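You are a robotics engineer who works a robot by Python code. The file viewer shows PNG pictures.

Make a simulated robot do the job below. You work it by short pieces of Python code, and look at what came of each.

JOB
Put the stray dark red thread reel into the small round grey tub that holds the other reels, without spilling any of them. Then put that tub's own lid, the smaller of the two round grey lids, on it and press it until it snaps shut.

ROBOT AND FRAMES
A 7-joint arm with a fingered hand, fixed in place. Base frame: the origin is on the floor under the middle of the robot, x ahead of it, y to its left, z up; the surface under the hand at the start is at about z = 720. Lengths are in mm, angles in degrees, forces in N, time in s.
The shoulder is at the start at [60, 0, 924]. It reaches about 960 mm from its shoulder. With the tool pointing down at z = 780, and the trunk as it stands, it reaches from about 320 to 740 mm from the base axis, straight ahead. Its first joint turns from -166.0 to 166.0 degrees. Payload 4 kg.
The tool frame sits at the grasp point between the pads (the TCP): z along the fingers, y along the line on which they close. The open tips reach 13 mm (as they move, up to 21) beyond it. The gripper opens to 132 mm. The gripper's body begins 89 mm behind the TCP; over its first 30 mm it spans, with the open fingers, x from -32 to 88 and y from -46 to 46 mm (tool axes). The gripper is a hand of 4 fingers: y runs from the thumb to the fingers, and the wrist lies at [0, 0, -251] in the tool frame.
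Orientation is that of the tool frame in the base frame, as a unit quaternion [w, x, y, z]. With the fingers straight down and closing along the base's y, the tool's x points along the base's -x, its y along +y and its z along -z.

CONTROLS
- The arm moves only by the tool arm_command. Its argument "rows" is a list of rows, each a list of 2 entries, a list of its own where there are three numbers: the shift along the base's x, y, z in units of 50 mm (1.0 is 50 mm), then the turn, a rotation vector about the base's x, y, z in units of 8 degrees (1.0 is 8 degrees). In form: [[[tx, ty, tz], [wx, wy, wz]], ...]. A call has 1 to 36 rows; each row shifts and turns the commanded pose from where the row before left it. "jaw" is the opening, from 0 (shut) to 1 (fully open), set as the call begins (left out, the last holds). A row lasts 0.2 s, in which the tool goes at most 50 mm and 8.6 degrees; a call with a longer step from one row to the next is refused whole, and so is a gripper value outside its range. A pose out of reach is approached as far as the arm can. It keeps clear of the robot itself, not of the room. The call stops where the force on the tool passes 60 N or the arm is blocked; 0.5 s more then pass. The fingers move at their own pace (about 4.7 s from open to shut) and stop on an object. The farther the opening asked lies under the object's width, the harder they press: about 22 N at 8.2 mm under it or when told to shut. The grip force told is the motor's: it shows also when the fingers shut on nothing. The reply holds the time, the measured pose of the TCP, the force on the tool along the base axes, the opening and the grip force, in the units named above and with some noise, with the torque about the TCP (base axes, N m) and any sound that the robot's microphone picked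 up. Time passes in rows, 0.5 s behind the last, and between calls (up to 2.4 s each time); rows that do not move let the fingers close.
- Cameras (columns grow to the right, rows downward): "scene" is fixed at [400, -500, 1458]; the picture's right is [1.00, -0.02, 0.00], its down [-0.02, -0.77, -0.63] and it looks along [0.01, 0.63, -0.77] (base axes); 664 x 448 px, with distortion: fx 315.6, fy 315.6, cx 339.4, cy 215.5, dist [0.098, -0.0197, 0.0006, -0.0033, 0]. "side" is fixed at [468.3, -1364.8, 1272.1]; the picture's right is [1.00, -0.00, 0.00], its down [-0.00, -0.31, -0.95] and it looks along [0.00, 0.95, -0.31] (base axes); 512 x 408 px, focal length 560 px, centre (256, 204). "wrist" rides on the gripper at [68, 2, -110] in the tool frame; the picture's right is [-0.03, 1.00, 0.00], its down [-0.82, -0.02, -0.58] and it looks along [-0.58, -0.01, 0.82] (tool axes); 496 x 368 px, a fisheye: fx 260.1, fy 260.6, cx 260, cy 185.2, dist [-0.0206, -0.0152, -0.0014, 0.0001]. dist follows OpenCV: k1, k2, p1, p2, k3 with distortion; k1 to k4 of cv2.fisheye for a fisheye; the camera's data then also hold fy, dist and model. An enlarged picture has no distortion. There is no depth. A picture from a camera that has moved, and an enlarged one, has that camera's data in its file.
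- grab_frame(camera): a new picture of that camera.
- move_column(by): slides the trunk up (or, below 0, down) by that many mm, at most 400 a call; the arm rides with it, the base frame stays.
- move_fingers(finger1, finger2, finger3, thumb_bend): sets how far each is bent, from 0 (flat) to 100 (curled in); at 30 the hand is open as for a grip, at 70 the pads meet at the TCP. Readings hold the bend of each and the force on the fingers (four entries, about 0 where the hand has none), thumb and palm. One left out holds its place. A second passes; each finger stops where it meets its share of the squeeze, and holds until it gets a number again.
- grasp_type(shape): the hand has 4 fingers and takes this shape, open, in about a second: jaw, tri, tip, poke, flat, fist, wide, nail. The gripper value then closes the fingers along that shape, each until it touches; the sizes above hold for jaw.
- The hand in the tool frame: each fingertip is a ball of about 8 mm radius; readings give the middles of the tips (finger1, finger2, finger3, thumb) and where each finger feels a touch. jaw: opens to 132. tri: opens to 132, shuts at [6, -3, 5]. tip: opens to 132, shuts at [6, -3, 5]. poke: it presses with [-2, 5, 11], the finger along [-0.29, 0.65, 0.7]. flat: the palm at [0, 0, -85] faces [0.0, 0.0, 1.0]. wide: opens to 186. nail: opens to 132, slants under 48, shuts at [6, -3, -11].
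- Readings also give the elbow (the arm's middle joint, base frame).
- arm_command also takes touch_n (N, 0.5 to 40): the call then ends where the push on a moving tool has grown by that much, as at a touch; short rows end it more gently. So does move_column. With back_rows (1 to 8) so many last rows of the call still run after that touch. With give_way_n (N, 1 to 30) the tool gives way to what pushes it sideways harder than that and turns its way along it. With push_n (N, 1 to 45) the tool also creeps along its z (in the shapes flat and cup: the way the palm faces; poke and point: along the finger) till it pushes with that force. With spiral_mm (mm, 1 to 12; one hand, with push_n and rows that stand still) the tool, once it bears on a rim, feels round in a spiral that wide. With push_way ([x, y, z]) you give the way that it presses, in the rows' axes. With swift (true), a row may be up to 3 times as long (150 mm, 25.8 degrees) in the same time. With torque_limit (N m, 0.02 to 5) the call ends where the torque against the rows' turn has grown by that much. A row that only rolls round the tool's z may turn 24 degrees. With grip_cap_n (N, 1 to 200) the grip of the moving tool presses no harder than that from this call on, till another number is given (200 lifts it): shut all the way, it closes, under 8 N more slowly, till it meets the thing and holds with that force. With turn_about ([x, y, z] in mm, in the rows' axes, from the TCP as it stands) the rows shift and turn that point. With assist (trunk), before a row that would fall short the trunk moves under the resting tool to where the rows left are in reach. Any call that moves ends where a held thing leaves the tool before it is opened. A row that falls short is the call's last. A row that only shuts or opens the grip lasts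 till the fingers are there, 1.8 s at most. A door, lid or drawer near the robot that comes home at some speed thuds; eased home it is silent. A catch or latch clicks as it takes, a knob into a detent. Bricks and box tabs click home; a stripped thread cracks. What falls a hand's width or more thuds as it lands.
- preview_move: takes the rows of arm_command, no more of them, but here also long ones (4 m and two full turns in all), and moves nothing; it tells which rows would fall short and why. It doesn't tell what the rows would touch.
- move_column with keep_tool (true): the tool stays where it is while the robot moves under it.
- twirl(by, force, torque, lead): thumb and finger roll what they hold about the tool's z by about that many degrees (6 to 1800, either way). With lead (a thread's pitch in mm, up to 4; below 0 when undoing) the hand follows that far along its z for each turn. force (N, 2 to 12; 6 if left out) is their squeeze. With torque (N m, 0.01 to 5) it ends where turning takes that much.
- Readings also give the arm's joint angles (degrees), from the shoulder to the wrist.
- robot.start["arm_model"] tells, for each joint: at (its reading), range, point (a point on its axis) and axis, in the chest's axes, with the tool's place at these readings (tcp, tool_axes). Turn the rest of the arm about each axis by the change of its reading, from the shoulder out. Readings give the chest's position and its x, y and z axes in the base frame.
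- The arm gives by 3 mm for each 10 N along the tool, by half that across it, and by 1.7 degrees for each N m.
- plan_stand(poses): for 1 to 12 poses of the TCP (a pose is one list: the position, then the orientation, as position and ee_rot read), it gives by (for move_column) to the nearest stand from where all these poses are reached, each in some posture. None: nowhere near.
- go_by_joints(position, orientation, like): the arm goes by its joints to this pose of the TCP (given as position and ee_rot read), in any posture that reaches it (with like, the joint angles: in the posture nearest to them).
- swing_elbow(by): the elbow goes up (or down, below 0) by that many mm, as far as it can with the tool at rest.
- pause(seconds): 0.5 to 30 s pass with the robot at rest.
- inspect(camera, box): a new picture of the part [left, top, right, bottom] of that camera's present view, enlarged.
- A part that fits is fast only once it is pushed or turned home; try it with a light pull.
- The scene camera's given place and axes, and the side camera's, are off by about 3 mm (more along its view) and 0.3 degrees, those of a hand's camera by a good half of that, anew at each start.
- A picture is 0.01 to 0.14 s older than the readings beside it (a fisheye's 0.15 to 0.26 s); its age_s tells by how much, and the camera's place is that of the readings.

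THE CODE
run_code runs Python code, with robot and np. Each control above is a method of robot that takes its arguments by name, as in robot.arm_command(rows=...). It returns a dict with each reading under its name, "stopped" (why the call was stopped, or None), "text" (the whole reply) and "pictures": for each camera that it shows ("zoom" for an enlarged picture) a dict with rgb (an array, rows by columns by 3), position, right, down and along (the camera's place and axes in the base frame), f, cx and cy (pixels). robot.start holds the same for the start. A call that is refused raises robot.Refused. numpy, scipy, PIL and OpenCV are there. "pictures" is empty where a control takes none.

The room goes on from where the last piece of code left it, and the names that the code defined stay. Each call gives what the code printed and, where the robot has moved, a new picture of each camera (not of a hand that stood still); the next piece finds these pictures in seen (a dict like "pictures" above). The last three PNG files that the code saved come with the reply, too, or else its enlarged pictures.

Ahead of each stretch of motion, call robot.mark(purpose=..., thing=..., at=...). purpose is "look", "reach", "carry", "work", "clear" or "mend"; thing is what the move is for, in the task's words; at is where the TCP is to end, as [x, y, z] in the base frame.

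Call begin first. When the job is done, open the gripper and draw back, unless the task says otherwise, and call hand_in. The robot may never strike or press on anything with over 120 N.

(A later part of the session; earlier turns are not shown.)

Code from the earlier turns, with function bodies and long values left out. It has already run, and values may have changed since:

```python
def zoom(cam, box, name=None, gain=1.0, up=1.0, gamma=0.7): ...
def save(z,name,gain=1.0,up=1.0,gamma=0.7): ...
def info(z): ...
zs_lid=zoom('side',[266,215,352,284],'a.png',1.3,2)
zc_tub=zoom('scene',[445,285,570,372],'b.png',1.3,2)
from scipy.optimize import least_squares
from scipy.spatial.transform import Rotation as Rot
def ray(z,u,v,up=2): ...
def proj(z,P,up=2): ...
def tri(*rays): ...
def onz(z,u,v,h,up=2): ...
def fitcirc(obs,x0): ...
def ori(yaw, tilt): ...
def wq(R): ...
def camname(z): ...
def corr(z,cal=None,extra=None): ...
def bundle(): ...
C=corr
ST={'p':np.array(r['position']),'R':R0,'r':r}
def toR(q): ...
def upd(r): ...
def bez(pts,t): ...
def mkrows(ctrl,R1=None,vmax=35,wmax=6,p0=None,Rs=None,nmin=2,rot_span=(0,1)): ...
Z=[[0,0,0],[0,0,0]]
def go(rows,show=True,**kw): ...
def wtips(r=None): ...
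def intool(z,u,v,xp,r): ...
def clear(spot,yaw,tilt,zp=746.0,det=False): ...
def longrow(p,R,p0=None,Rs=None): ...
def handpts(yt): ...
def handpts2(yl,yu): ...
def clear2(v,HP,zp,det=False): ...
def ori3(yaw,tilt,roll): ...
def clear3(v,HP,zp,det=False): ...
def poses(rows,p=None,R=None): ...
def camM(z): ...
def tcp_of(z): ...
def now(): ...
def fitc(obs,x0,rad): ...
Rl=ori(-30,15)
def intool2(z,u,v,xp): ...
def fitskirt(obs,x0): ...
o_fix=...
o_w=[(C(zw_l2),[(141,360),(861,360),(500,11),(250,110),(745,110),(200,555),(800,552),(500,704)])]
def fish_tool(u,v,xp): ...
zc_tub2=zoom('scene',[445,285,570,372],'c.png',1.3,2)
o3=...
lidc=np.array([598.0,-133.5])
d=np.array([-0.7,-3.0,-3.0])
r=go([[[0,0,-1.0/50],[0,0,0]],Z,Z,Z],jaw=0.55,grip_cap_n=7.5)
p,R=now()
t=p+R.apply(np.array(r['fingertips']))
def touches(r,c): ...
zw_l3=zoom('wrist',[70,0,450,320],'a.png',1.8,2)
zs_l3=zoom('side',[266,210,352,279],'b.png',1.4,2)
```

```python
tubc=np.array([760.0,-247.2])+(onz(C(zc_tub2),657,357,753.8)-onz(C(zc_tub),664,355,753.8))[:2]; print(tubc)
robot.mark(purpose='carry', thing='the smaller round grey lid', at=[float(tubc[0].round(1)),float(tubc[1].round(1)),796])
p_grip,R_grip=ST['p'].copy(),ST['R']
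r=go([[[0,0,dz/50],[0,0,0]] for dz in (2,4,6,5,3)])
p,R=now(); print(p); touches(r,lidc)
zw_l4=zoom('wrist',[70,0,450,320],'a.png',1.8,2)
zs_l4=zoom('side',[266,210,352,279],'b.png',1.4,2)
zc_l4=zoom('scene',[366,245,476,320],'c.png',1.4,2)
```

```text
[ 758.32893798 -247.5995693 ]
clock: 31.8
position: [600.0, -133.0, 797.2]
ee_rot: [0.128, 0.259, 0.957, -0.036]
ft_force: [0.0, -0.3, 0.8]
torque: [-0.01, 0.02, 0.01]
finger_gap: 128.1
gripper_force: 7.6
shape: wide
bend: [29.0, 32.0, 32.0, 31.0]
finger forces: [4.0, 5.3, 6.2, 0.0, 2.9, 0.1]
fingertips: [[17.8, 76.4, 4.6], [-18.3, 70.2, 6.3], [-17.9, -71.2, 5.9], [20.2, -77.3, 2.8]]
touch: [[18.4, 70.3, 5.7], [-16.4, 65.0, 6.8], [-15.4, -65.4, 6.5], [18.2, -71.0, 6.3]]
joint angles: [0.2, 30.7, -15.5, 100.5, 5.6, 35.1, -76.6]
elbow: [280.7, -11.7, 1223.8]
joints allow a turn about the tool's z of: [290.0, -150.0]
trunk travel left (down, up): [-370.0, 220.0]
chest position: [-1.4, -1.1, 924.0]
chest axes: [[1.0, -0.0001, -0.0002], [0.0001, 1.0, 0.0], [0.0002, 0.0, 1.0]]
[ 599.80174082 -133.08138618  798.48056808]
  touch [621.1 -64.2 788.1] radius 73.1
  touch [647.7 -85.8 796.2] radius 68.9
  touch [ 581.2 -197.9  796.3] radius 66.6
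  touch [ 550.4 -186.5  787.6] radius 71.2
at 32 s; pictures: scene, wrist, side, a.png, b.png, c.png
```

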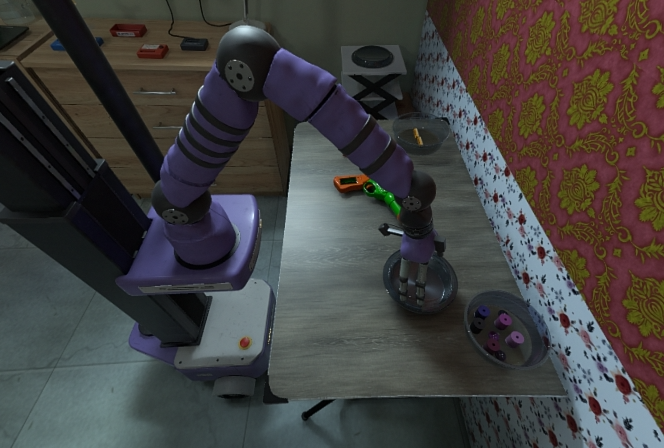

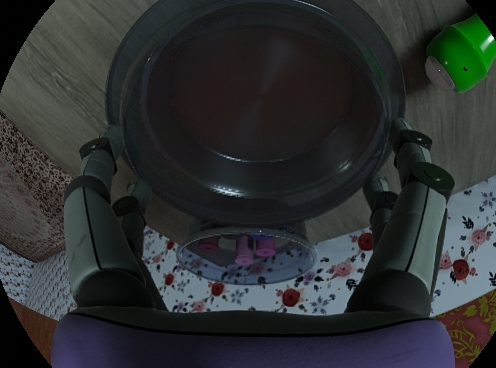

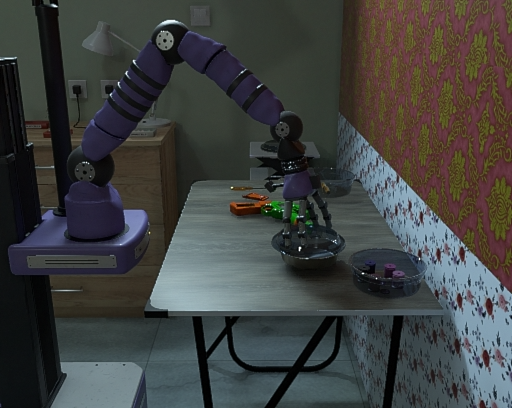

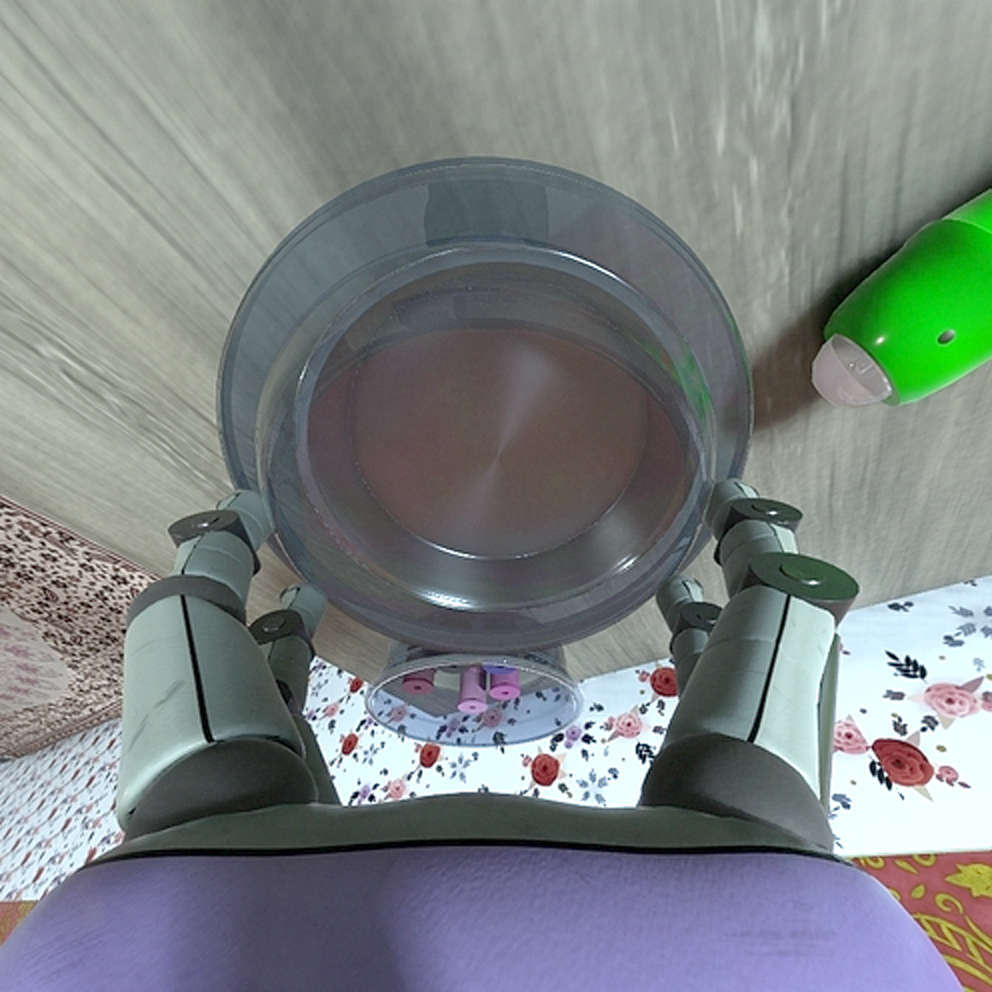

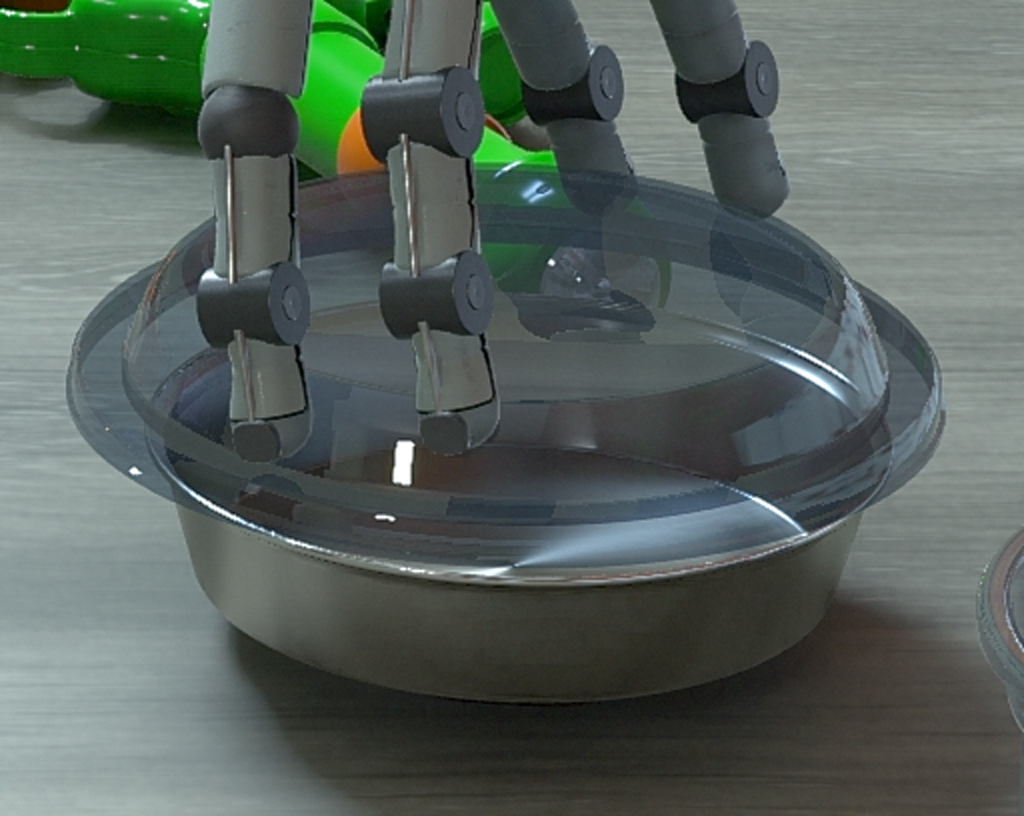

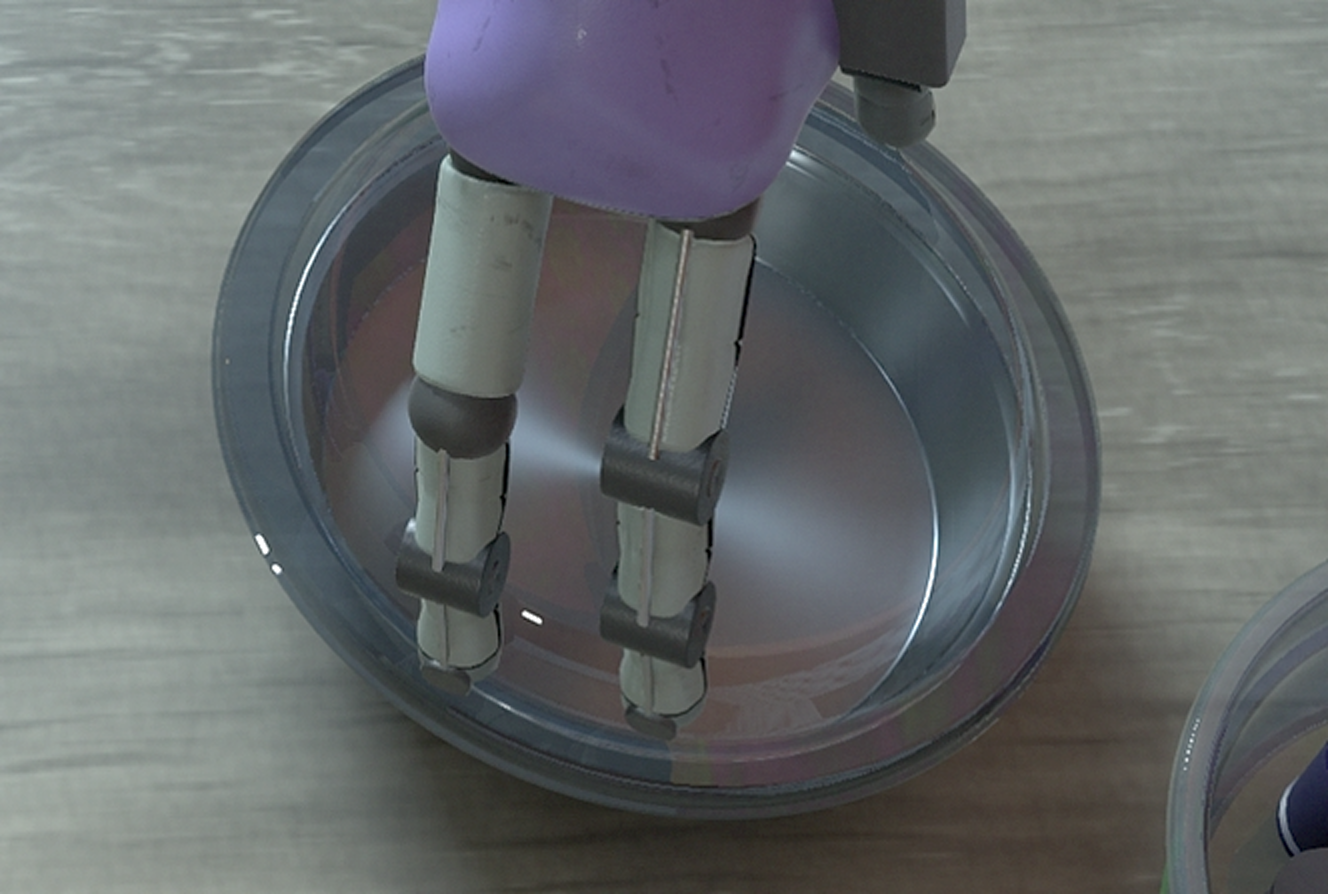

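```python
pc=np.array([599.7,-133.3,798.0]); Rc=Rl
LID=Rc.inv().apply(np.array([597.0,-133.0,775.5])-pc)   # lid centre at brim level, tool frame
Rt=ori(-21,15)
pt=np.array([tubc[0]+0.7,tubc[1],788.0])-Rt.apply(LID)
print(pt,np.linalg.norm(pt+Rt.apply([0,0,-251])-[59,0,924]))
rows=mkrows([pc+[2,-1,28],pt+[-50,35,12],pt],Rt,p0=pc,Rs=Rc,vmax=25)
print([(a+b.apply(LID)).round(0).tolist() for a,b in poses(rows,pc,Rc)])
pv=robot.preview_move(rows=rows); print(pv['text'])
if pv['text'].startswith('every'):
    r=go(rows); pc,Rc=pt,Rt; p,R=now(); print(p)
    zw_l5=zoom('wrist',[70,0,450,320],'a.png',1.8,2)
    zs_l5=zoom('side',[346,232,432,300],'b.png',1.4,2)
    zc_l5=zoom('scene',[445,283,570,372],'c.png',1.4,2)
```

```text
[ 761.74262684 -247.47350275  810.5       ] 692.2241995187882
[[598.0, -134.0, 779.0], [603.0, -137.0, 785.0], [615.0, -145.0, 791.0], [630.0, -156.0, 794.0], [647.0, -168.0, 796.0], [666.0, -182.0, 797.0], [685.0, -195.0, 797.0], [704.0, -209.0, 796.0], [721.0, -221.0, 794.0], [737.0, -232.0, 792.0], [748.0, -240.0, 790.0], [756.0, -246.0, 789.0], [759.0, -248.0, 788.0]]
every row is in reach
fingertips at the last pose, as now bent (base frame): [[773.0, -171.0, 802.0], [804.0, -189.0, 810.0], [753.0, -321.0, 810.0], [717.0, -313.0, 803.0]]
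clock: 33.5
position: [678.6, -188.9, 821.5]
ee_rot: [0.126, 0.222, 0.966, -0.03]
ft_force: [0.3, -0.5, 0.5]
torque: [0.01, -0.01, -0.03]
finger_gap: 108.6
gripper_force: 0.4
shape: wide
bend: [38.0, 38.0, 38.0, 37.0]
finger forces: [0.1, 0.0, 0.1, 0.0, 0.0, 0.0]
fingertips: [[17.6, 61.1, 5.2], [-17.9, 59.2, 6.3], [-18.1, -59.8, 6.1], [17.8, -64.3, 6.3]]
joint angles: [9.1, 41.6, -11.6, 75.7, 6.9, 48.7, -84.9]
elbow: [325.8, -51.3, 1175.1]
joints allow a turn about the tool's z of: [290.0, -120.0]
trunk travel left (down, up): [-370.0, 220.0]
chest position: [-1.5, -1.1, 924.0]
chest axes: [[1.0, -0.0001, 0.0], [0.0001, 1.0, -0.0001], [0.0, 0.0001, 1.0]]
stopped in row 7: the held thing left the tool; the commanded pose is now the measured one
[ 679.17342734 -188.99559171  820.08124541]
at 34 s; pictures: scene, wrist, side, a.png, b.png, c.png
```

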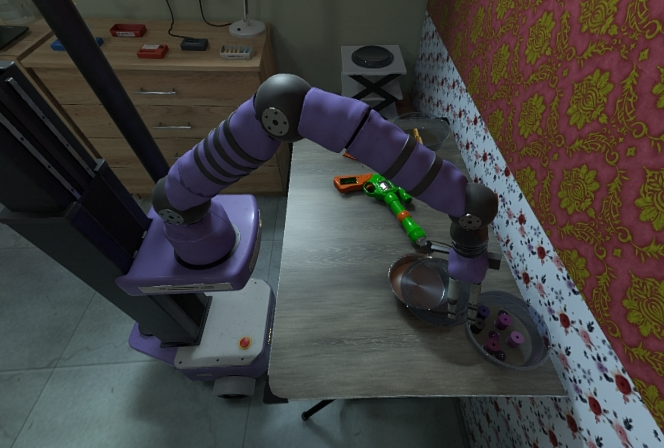

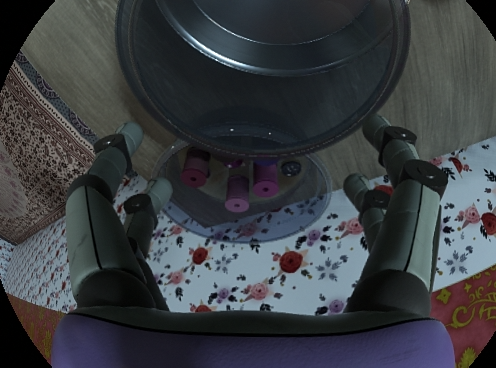

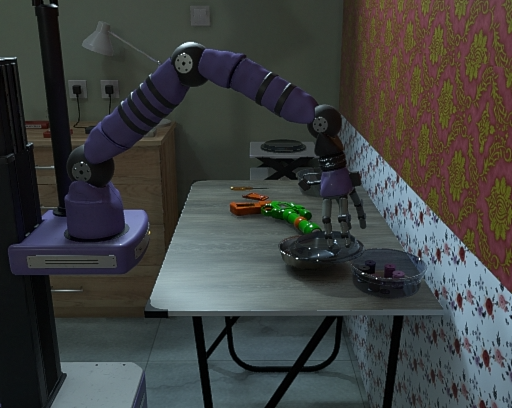

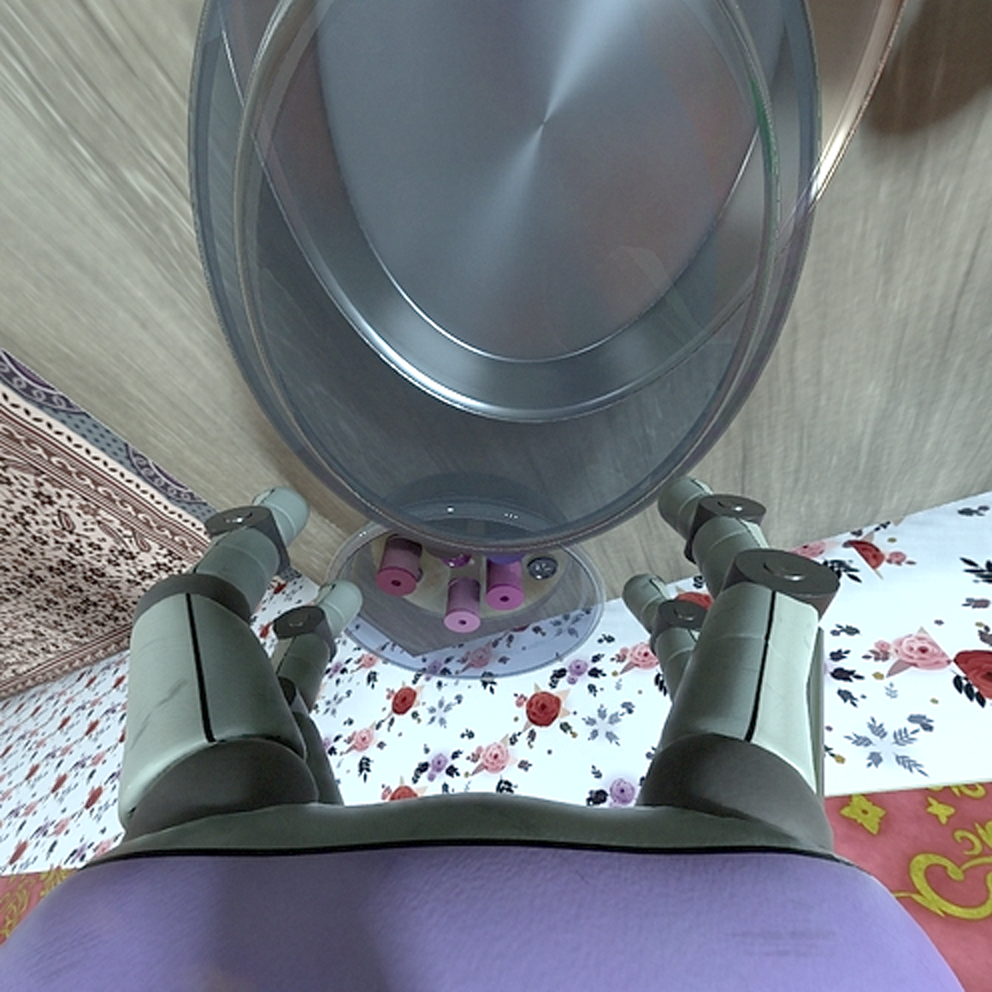

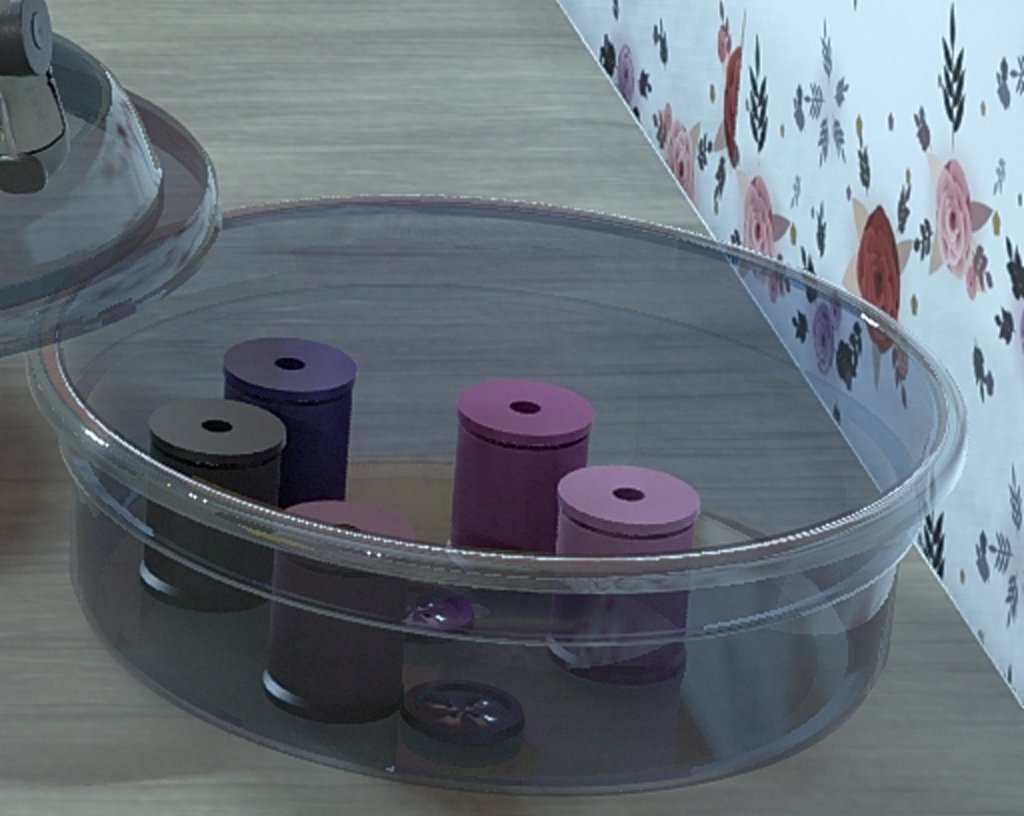

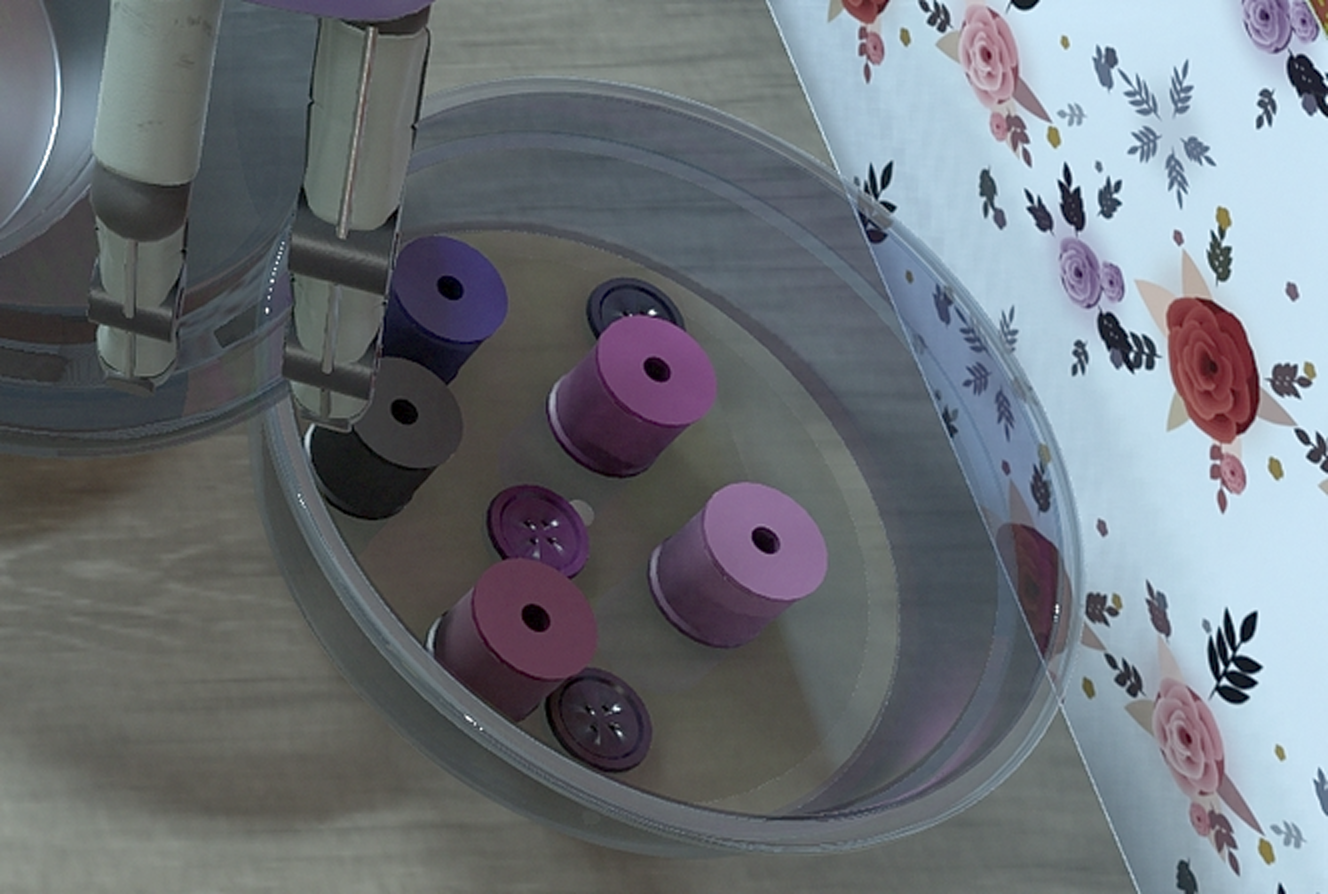

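```python
zs_l6=zoom('side',[276,212,372,282],'a.png',1.4,2)
zc_l6=zoom('scene',[378,248,494,332],'b.png',1.4,2)
zw_l6=zoom('wrist',[105,0,420,170],'c.png',1.8,2)
```

```text
at 34 s; pictures: a.png, b.png, c.png
```

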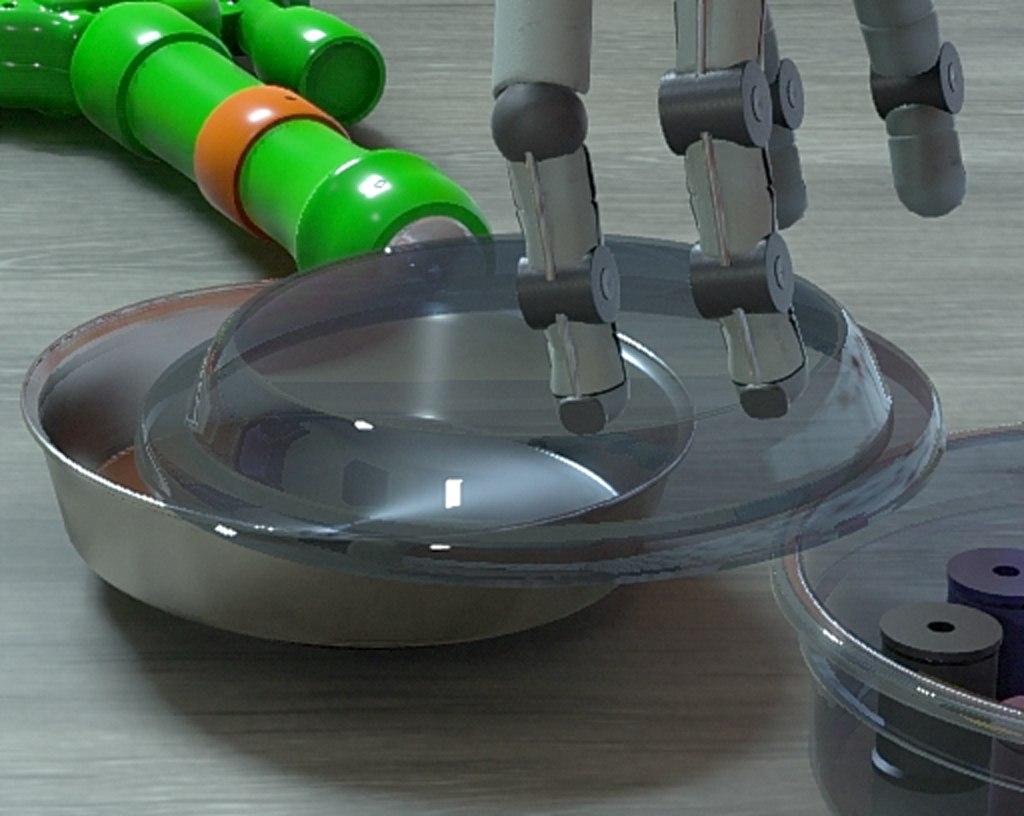

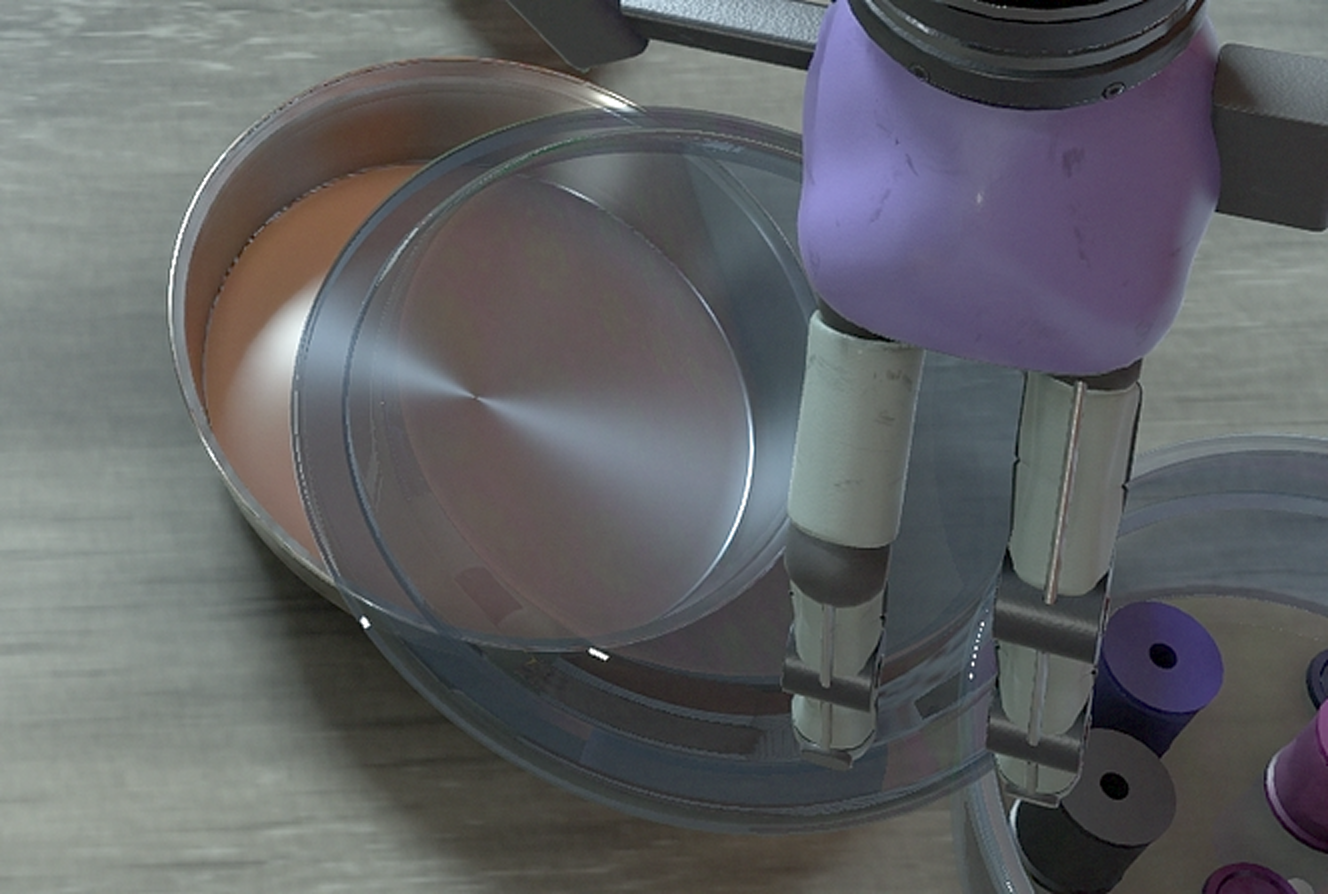

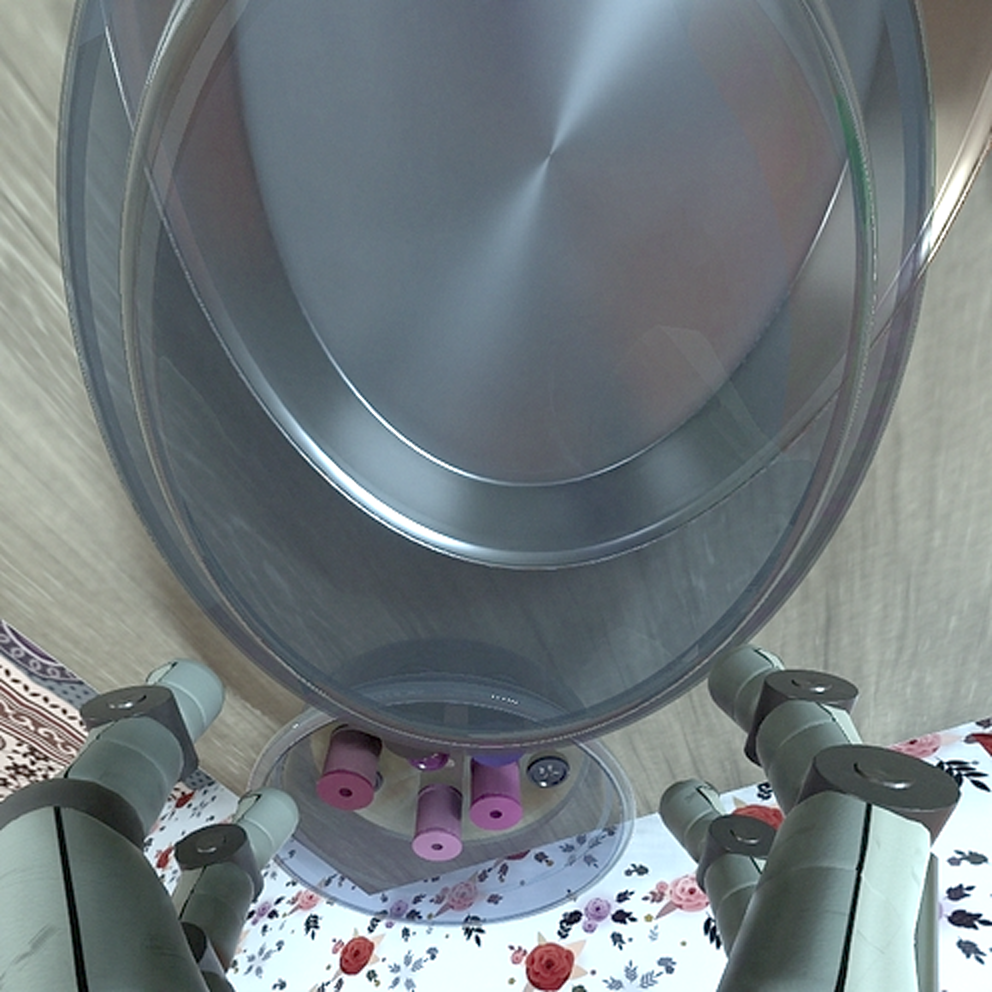

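```python
TH=np.linspace(0,2*np.pi,720,endpoint=False); NN=np.stack([np.cos(TH),np.sin(TH)],1)
def lidpts(p,rings):
    Rr=Rot.from_rotvec(np.radians([p[3],p[4],0]))
    return np.vstack([np.array(p[:3])+Rr.apply(np.stack([r_*np.cos(TH),r_*np.sin(TH),np.full_like(TH,h)],1)) for r_,h in rings])
SK=[(86.2,0),(87.2,-5.3)]; DT=[(66.6,19.0)]
def fitlid(obs,x0):
    def res(p):
        out=[]
        for z,rings,pts in obs:
            P=lidpts(p,rings); uv=proj(z,P); sc=np.linalg.norm(P.mean(0)-z['position'])/(2*z['f']); sup=(uv@NN.T).max(0)
            for q in pts: out.append(((NN@np.array(q))-sup).max()*sc)
        return np.array(out)
    s=least_squares(res,np.array(x0,float)); return s.x.round(1),res(s.x).round(1)
L6,e=fitlid([(C(zs_l6),SK,[(135,440),(946,430),(530,585),(250,545),(850,530),(175,362),(900,355)]),(C(zs_l6),DT,[(530,233),(330,261),(810,282),(520,437)]),
 (C(zc_l6),SK,[(290,410),(650,106),(780,833),(400,187),(350,606),(500,756),(950,795)]),
 (C(zw_l6),SK,[(57,170),(935,170),(470,750),(140,520),(830,520)])],[640,-160,768,0,-5]); print(L6,e)
L4,e=fitlid([(C(zs_l4),SK,[(66,385),(946,410),(105,295),(900,312),(135,478),(895,485)]),(C(zs_l4),DT,[(510,163),(330,178),(810,238),(520,404)]),
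 (C(zc_l4),SK,[(212,360),(1101,455),(740,820),(340,105),(270,575),(1000,705),(1000,225)]),
 (C(zw_l4),SK,[(216,410),(754,410),(480,157),(480,652)])],[597,-133,776,0,0]); print(L4,e)
L0,e=fitlid([(z_,SK,p_) for z_,p_ in o_fix+o_w]+[(C(zs_lid),DT,[(520,171),(520,416),(300,382)])],[600,-132,760,0,0]); print(L0,e)
print('dish',onz(C(zc_l6),478,398,731.2))
```

```text
[ 635.8 -162.3  771.1   -2.6   -3.3] [ 0.2  0.4 -0.  -0.1 -0.2  0.9  0.1 -0.4 -0.3 -0.1 -0.1  0.3  0.2 -0.1
 -0.3  0.1  0.6  0.4 -0.9  0.8  0.4  0.8 -1.3]
[ 596.2 -133.7  776.3    0.    -0.9] [-0.2  0.8  0.9  0.2 -0.3  0.9 -0.9 -1.1 -0.6  0.6 -0.5  0.6  1.1 -0.6
  0.7 -0.6 -1.8  0.5  2.8  0.2  3.4]
[ 600.1 -131.5  760.    -0.4   -0.6] [ 0.2  0.3  1.3  0.   0.8  0.5 -0.2 -0.2  0.4  0.4 -2.9 -1.3 -1.9 -0.2
  0.4 -0.2  0.3 -0.2 -1.1 -1.  -2.   1.6 -0.   2.   0.5 -0.3  0.6  1.8
  1.5  1.5 -0.1  0.4  0.6]
dish [ 600.5566568  -132.00381083  731.2       ]
at 34 s; pictures: none, as the robot has not moved
```

```python
import re
def cmdpos():
    t=robot.preview_move(rows=[Z])['text']; a=np.array(eval(re.search(r'\[\[.*\]\]',t).group(0)))
    return a.mean(0)-ST['R'].apply(np.array(ST['r']['fingertips'])).mean(0)
p,R=now(); pc=cmdpos(); Rc=R; print(p,pc)
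Rlid=Rot.from_rotvec(np.radians([-2.3,-2.9,0])); Lc=np.array([635.8,-162.3,771.0])
Rrel=ori(-24,12.5); Rg2=Rlid*Rrel
# lower pair (tool x=+18, z=2.7) 8.7 mm over the brim; finger middle 4 mm nearer the robot than the lid's centre
out=Rot.from_euler('z',-24,degrees=True).apply([1,0,0])
low_l=-(4+17.6)*out+np.array([0,0,8.7])
pg2=Lc+Rlid.apply(low_l)-Rg2.apply([18,0,2.7]); print(pg2)
LID=Rg2.inv().apply(Lc-pg2); print('lid in tool',LID)
Rt=ori(-20,12.5); pt=np.array([tubc[0],tubc[1],786.0])-Rt.apply(LID); print(pt,np.linalg.norm(pt+Rt.apply([0,0,-251])-[59,0,924]))
print(robot.preview_move(rows=[longrow(pt,Rt,pc,Rc)])['text'])
pa=pg2+[0,0,22]
robot.mark(purpose='mend', thing='the smaller round grey lid', at=pg2.round(1).tolist())
rows=mkrows([pa+[3,-2,12],pa],Rg2,p0=pc,Rs=Rc,vmax=10)
r=go(rows,jaw=0.84,grip_cap_n=200,show=False); print(r['finger_gap'],r['fingertips'],r['stopped'])
if r['finger_gap']>148:
    r=go(mkrows([pg2],Rg2,p0=pa,Rs=Rg2,vmax=7),touch_n=2.5)
pc=cmdpos(); Rc=Rg2; p,R=now(); print(pc,p)
def inlid(P): return Rlid.inv().apply(np.array(P)-Lc)
t=p+R.apply(np.array(r['fingertips'])); q=inlid(t); print(np.c_[np.linalg.norm(q[:,:2],axis=1),q[:,2]].round(1))
zs_l7=zoom('side',[276,212,372,282],'a.png',1.4,2); print(proj(C(zs_l7),t).round(0))
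zc_l7=zoom('scene',[378,248,494,332],'b.png',1.4,2); print(proj(C(zc_l7),t).round(0))
zw_l7=zoom('wrist',[70,0,450,320],'c.png',1.8,2)
```

```text
[ 679.08524137 -188.9981978   820.09369344] [ 678.4055968  -189.3922443   819.98088372]
[ 630.82446643 -159.81927894  785.91184441]
lid in tool [-1.20496911  0.         15.86887092]
[ 753.99596003 -246.0224943   801.23191227] 693.7932144336917
every row is in reach
fingertips at the last pose, as now bent (base frame): [[759.0, -183.0, 792.0], [792.0, -196.0, 799.0], [751.0, -309.0, 799.0], [717.0, -301.0, 792.0]]
154.6 [[17.8, 85.9, -2.0], [-18.5, 86.1, -2.2], [-17.8, -86.0, -2.3], [19.1, -85.5, -2.0]] None
clock: 38.0
position: [631.1, -159.5, 785.4]
ee_rot: [0.135, 0.204, 0.969, -0.036]
ft_force: [-0.2, -0.2, -0.3]
torque: [-0.01, -0.03, 0.01]
finger_gap: 154.6
gripper_force: 0.1
shape: wide
bend: [19.0, 19.0, 19.0, 13.0]
finger forces: [0.0, 0.1, 0.0, 0.0, 0.0, 0.0]
fingertips: [[17.8, 85.9, -2.0], [-18.5, 86.1, -2.2], [-17.8, -86.0, -2.3], [19.1, -85.5, -2.0]]
joint angles: [6.3, 35.6, -11.1, 93.6, 5.2, 35.7, -84.6]
elbow: [303.1, -33.1, 1202.6]
joints allow a turn about the tool's z of: [300.0, -130.0]
trunk travel left (down, up): [-370.0, 220.0]
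chest position: [-1.3, -1.1, 924.0]
chest axes: [[1.0, -0.0001, -0.0002], [0.0001, 1.0, 0.0], [0.0002, 0.0, 1.0]]
[ 630.85612075 -159.93738819  785.50123558] [ 630.87753615 -159.07549903  785.8630307 ]
[[89.5 13.5]
 [87.7 21.5]
 [86.1 21.1]
 [88.1 12.9]]
[[550. 221.]
 [699. 200.]
 [469. 462.]
 [303. 482.]]
[[681.  63.]
 [844.  86.]
 [694. 764.]
 [508. 718.]]
at 38 s; pictures: scene, wrist, side, a.png, b.png, c.png
```

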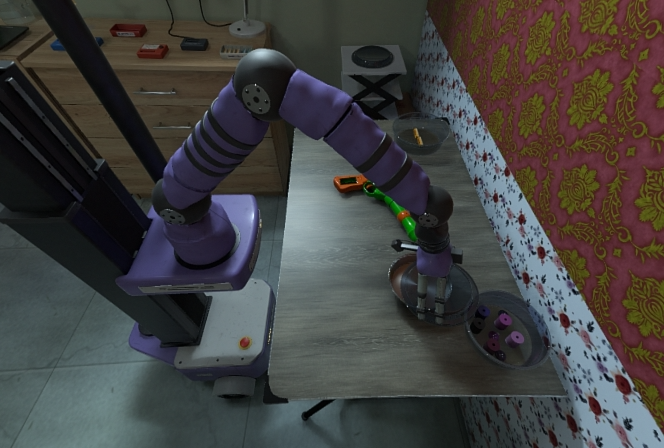

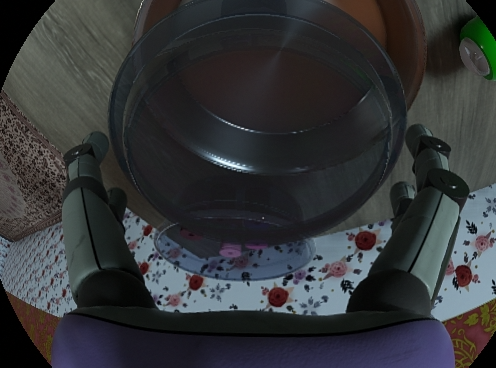

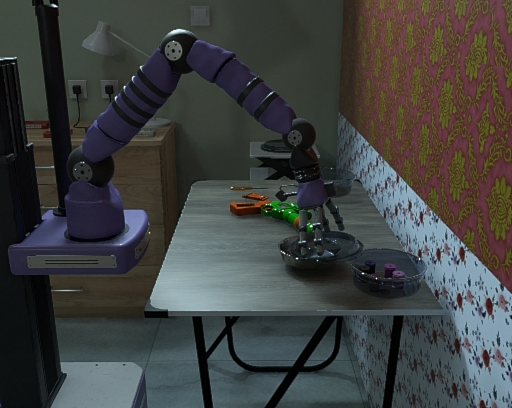

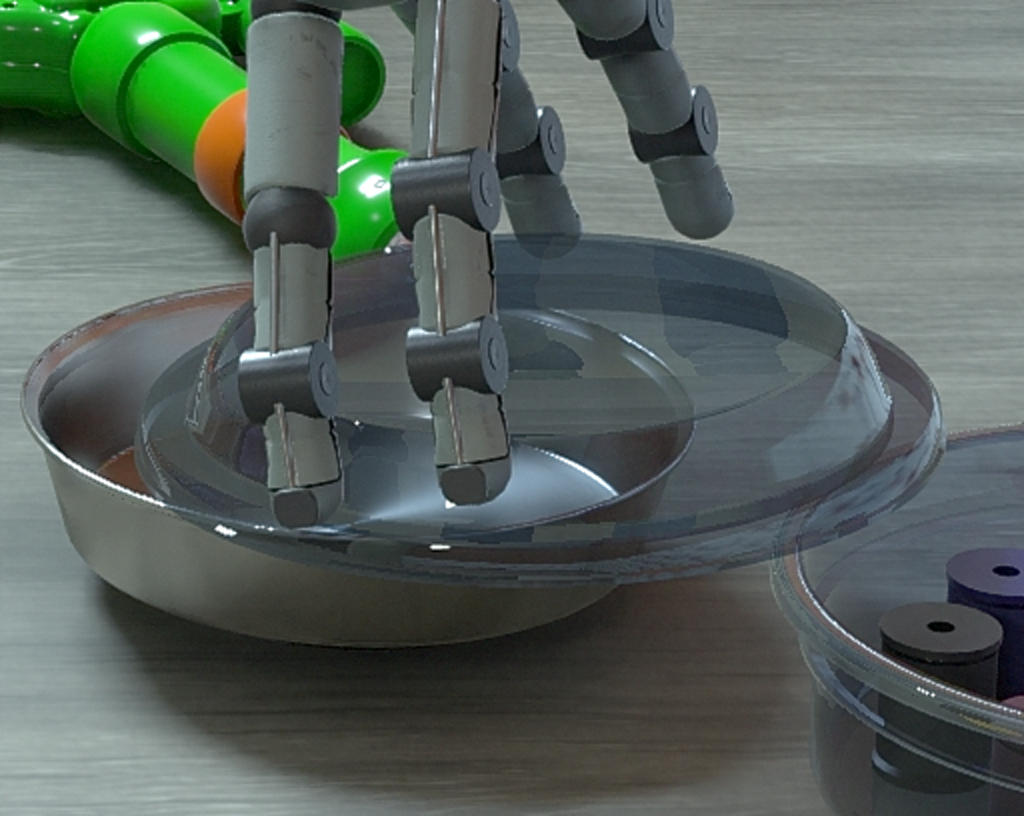

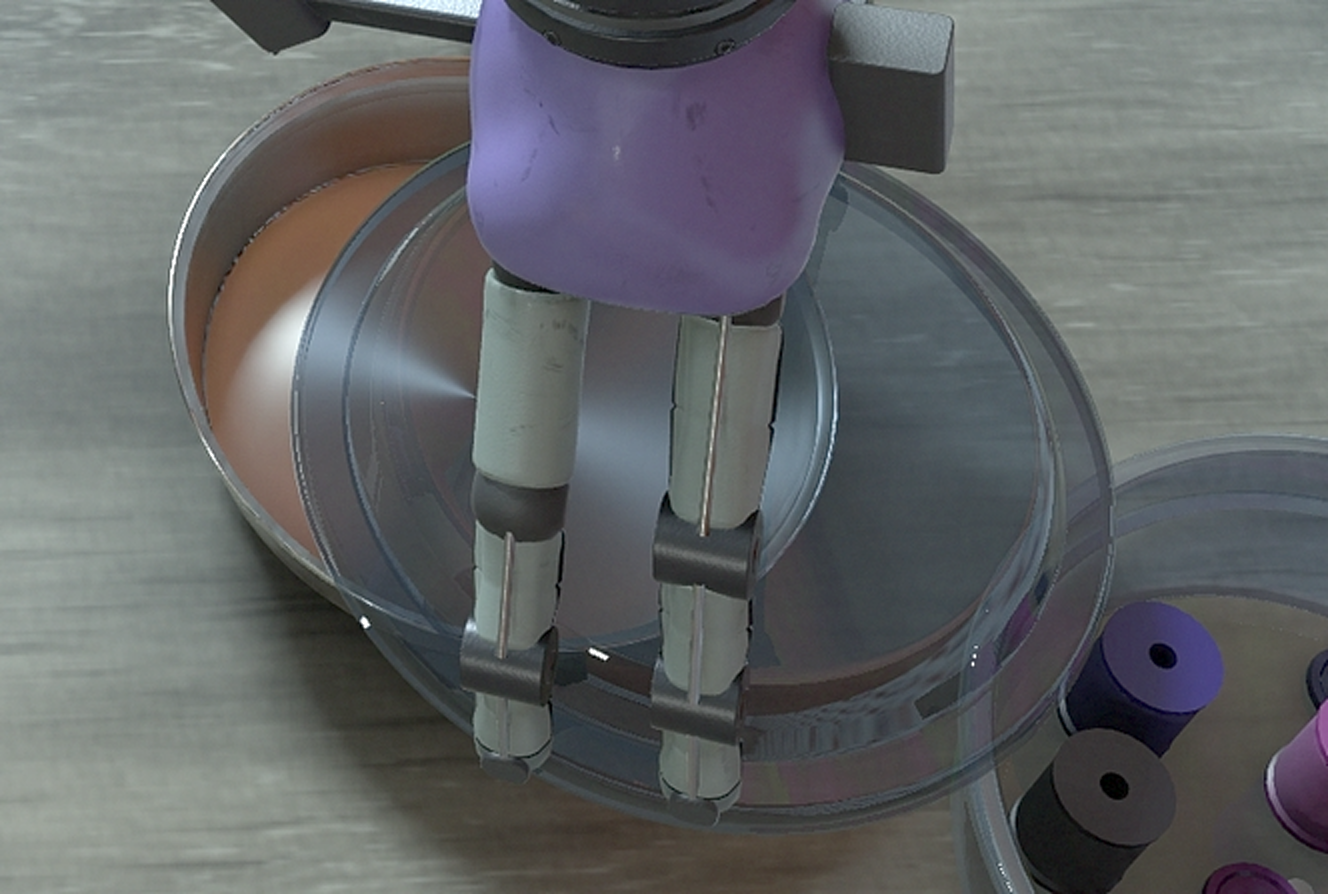

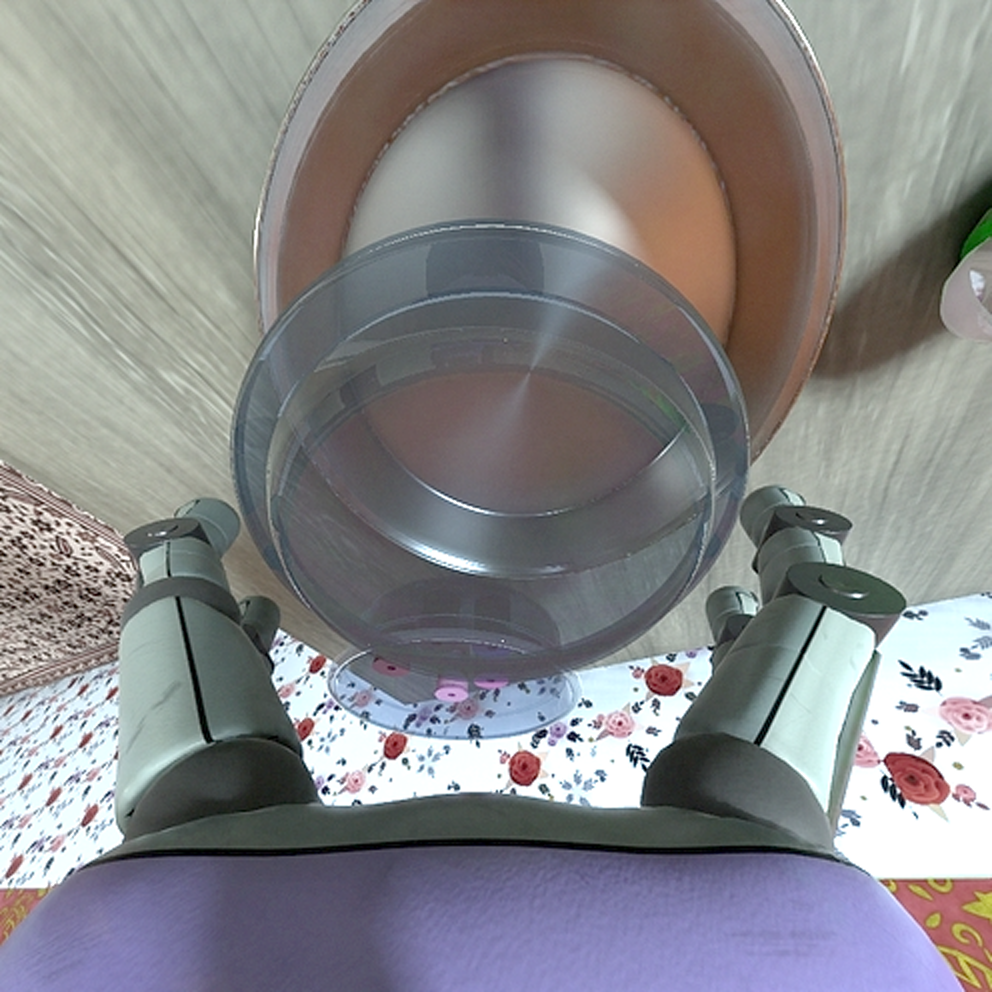

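```python
r=go([Z,Z,Z],jaw=0.55,grip_cap_n=3.5)
def rep(r):
    p,R=now(); t=p+R.apply(np.array(r['fingertips'])); q=inlid(t); print(p.round(1)); print('tips r,h',np.c_[np.linalg.norm(q[:,:2],axis=1),q[:,2]].round(1).tolist())
    for a in r.get('touch',[]) or []:
        try: q=inlid(p+R.apply(np.array(a,float))); print('  touch r,h',np.linalg.norm(q[:2]).round(1),q[2].round(1))
        except Exception: print('  -')
rep(r)
zs_l8=zoom('side',[276,212,372,282],'a.png',1.4,2)
zw_l8=zoom('wrist',[70,0,450,320],'c.png',1.8,2)
```

```text
clock: 39.4
position: [631.1, -158.9, 790.4]
ee_rot: [0.135, 0.205, 0.969, -0.035]
ft_force: [-0.6, 1.3, 4.4]
mean force: [0.12, 0.42, 2.55]
torque: [0.04, 0.02, 0.05]
finger_gap: 131.5
gripper_force: 4.0
shape: wide
bend: [29.0, 30.0, 29.0, 31.0]
finger forces: [3.1, 2.1, 3.3, 0.1, 0.4, 0.1]
fingertips: [[18.2, 76.2, 4.2], [-18.5, 74.3, 5.6], [-17.7, -74.7, 4.3], [17.7, -78.1, 2.6]]
touch: [[18.5, 72.5, 8.0], [-16.3, 67.8, 6.3], [-16.5, -69.6, 6.3], [18.8, -74.4, 8.0]]
joint angles: [6.3, 35.4, -11.1, 93.5, 5.2, 35.9, -84.6]
elbow: [302.0, -33.8, 1203.0]
joints allow a turn about the tool's z of: [300.0, -130.0]
trunk travel left (down, up): [-370.0, 220.0]
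chest position: [-1.5, -1.0, 924.1]
chest axes: [[1.0, -0.0001, 0.0001], [0.0001, 1.0, -0.0001], [-0.0001, 0.0001, 1.0]]
[ 630.  -158.8  788.8]
tips r,h [[80.0, 10.4], [76.1, 17.0], [75.2, 17.7], [80.6, 11.6]]
  touch r,h 76.3 6.6
  touch r,h 69.4 15.8
  touch r,h 70.0 15.5
  touch r,h 77.1 6.1
at 39 s; pictures: scene, wrist, side, a.png, c.png
```

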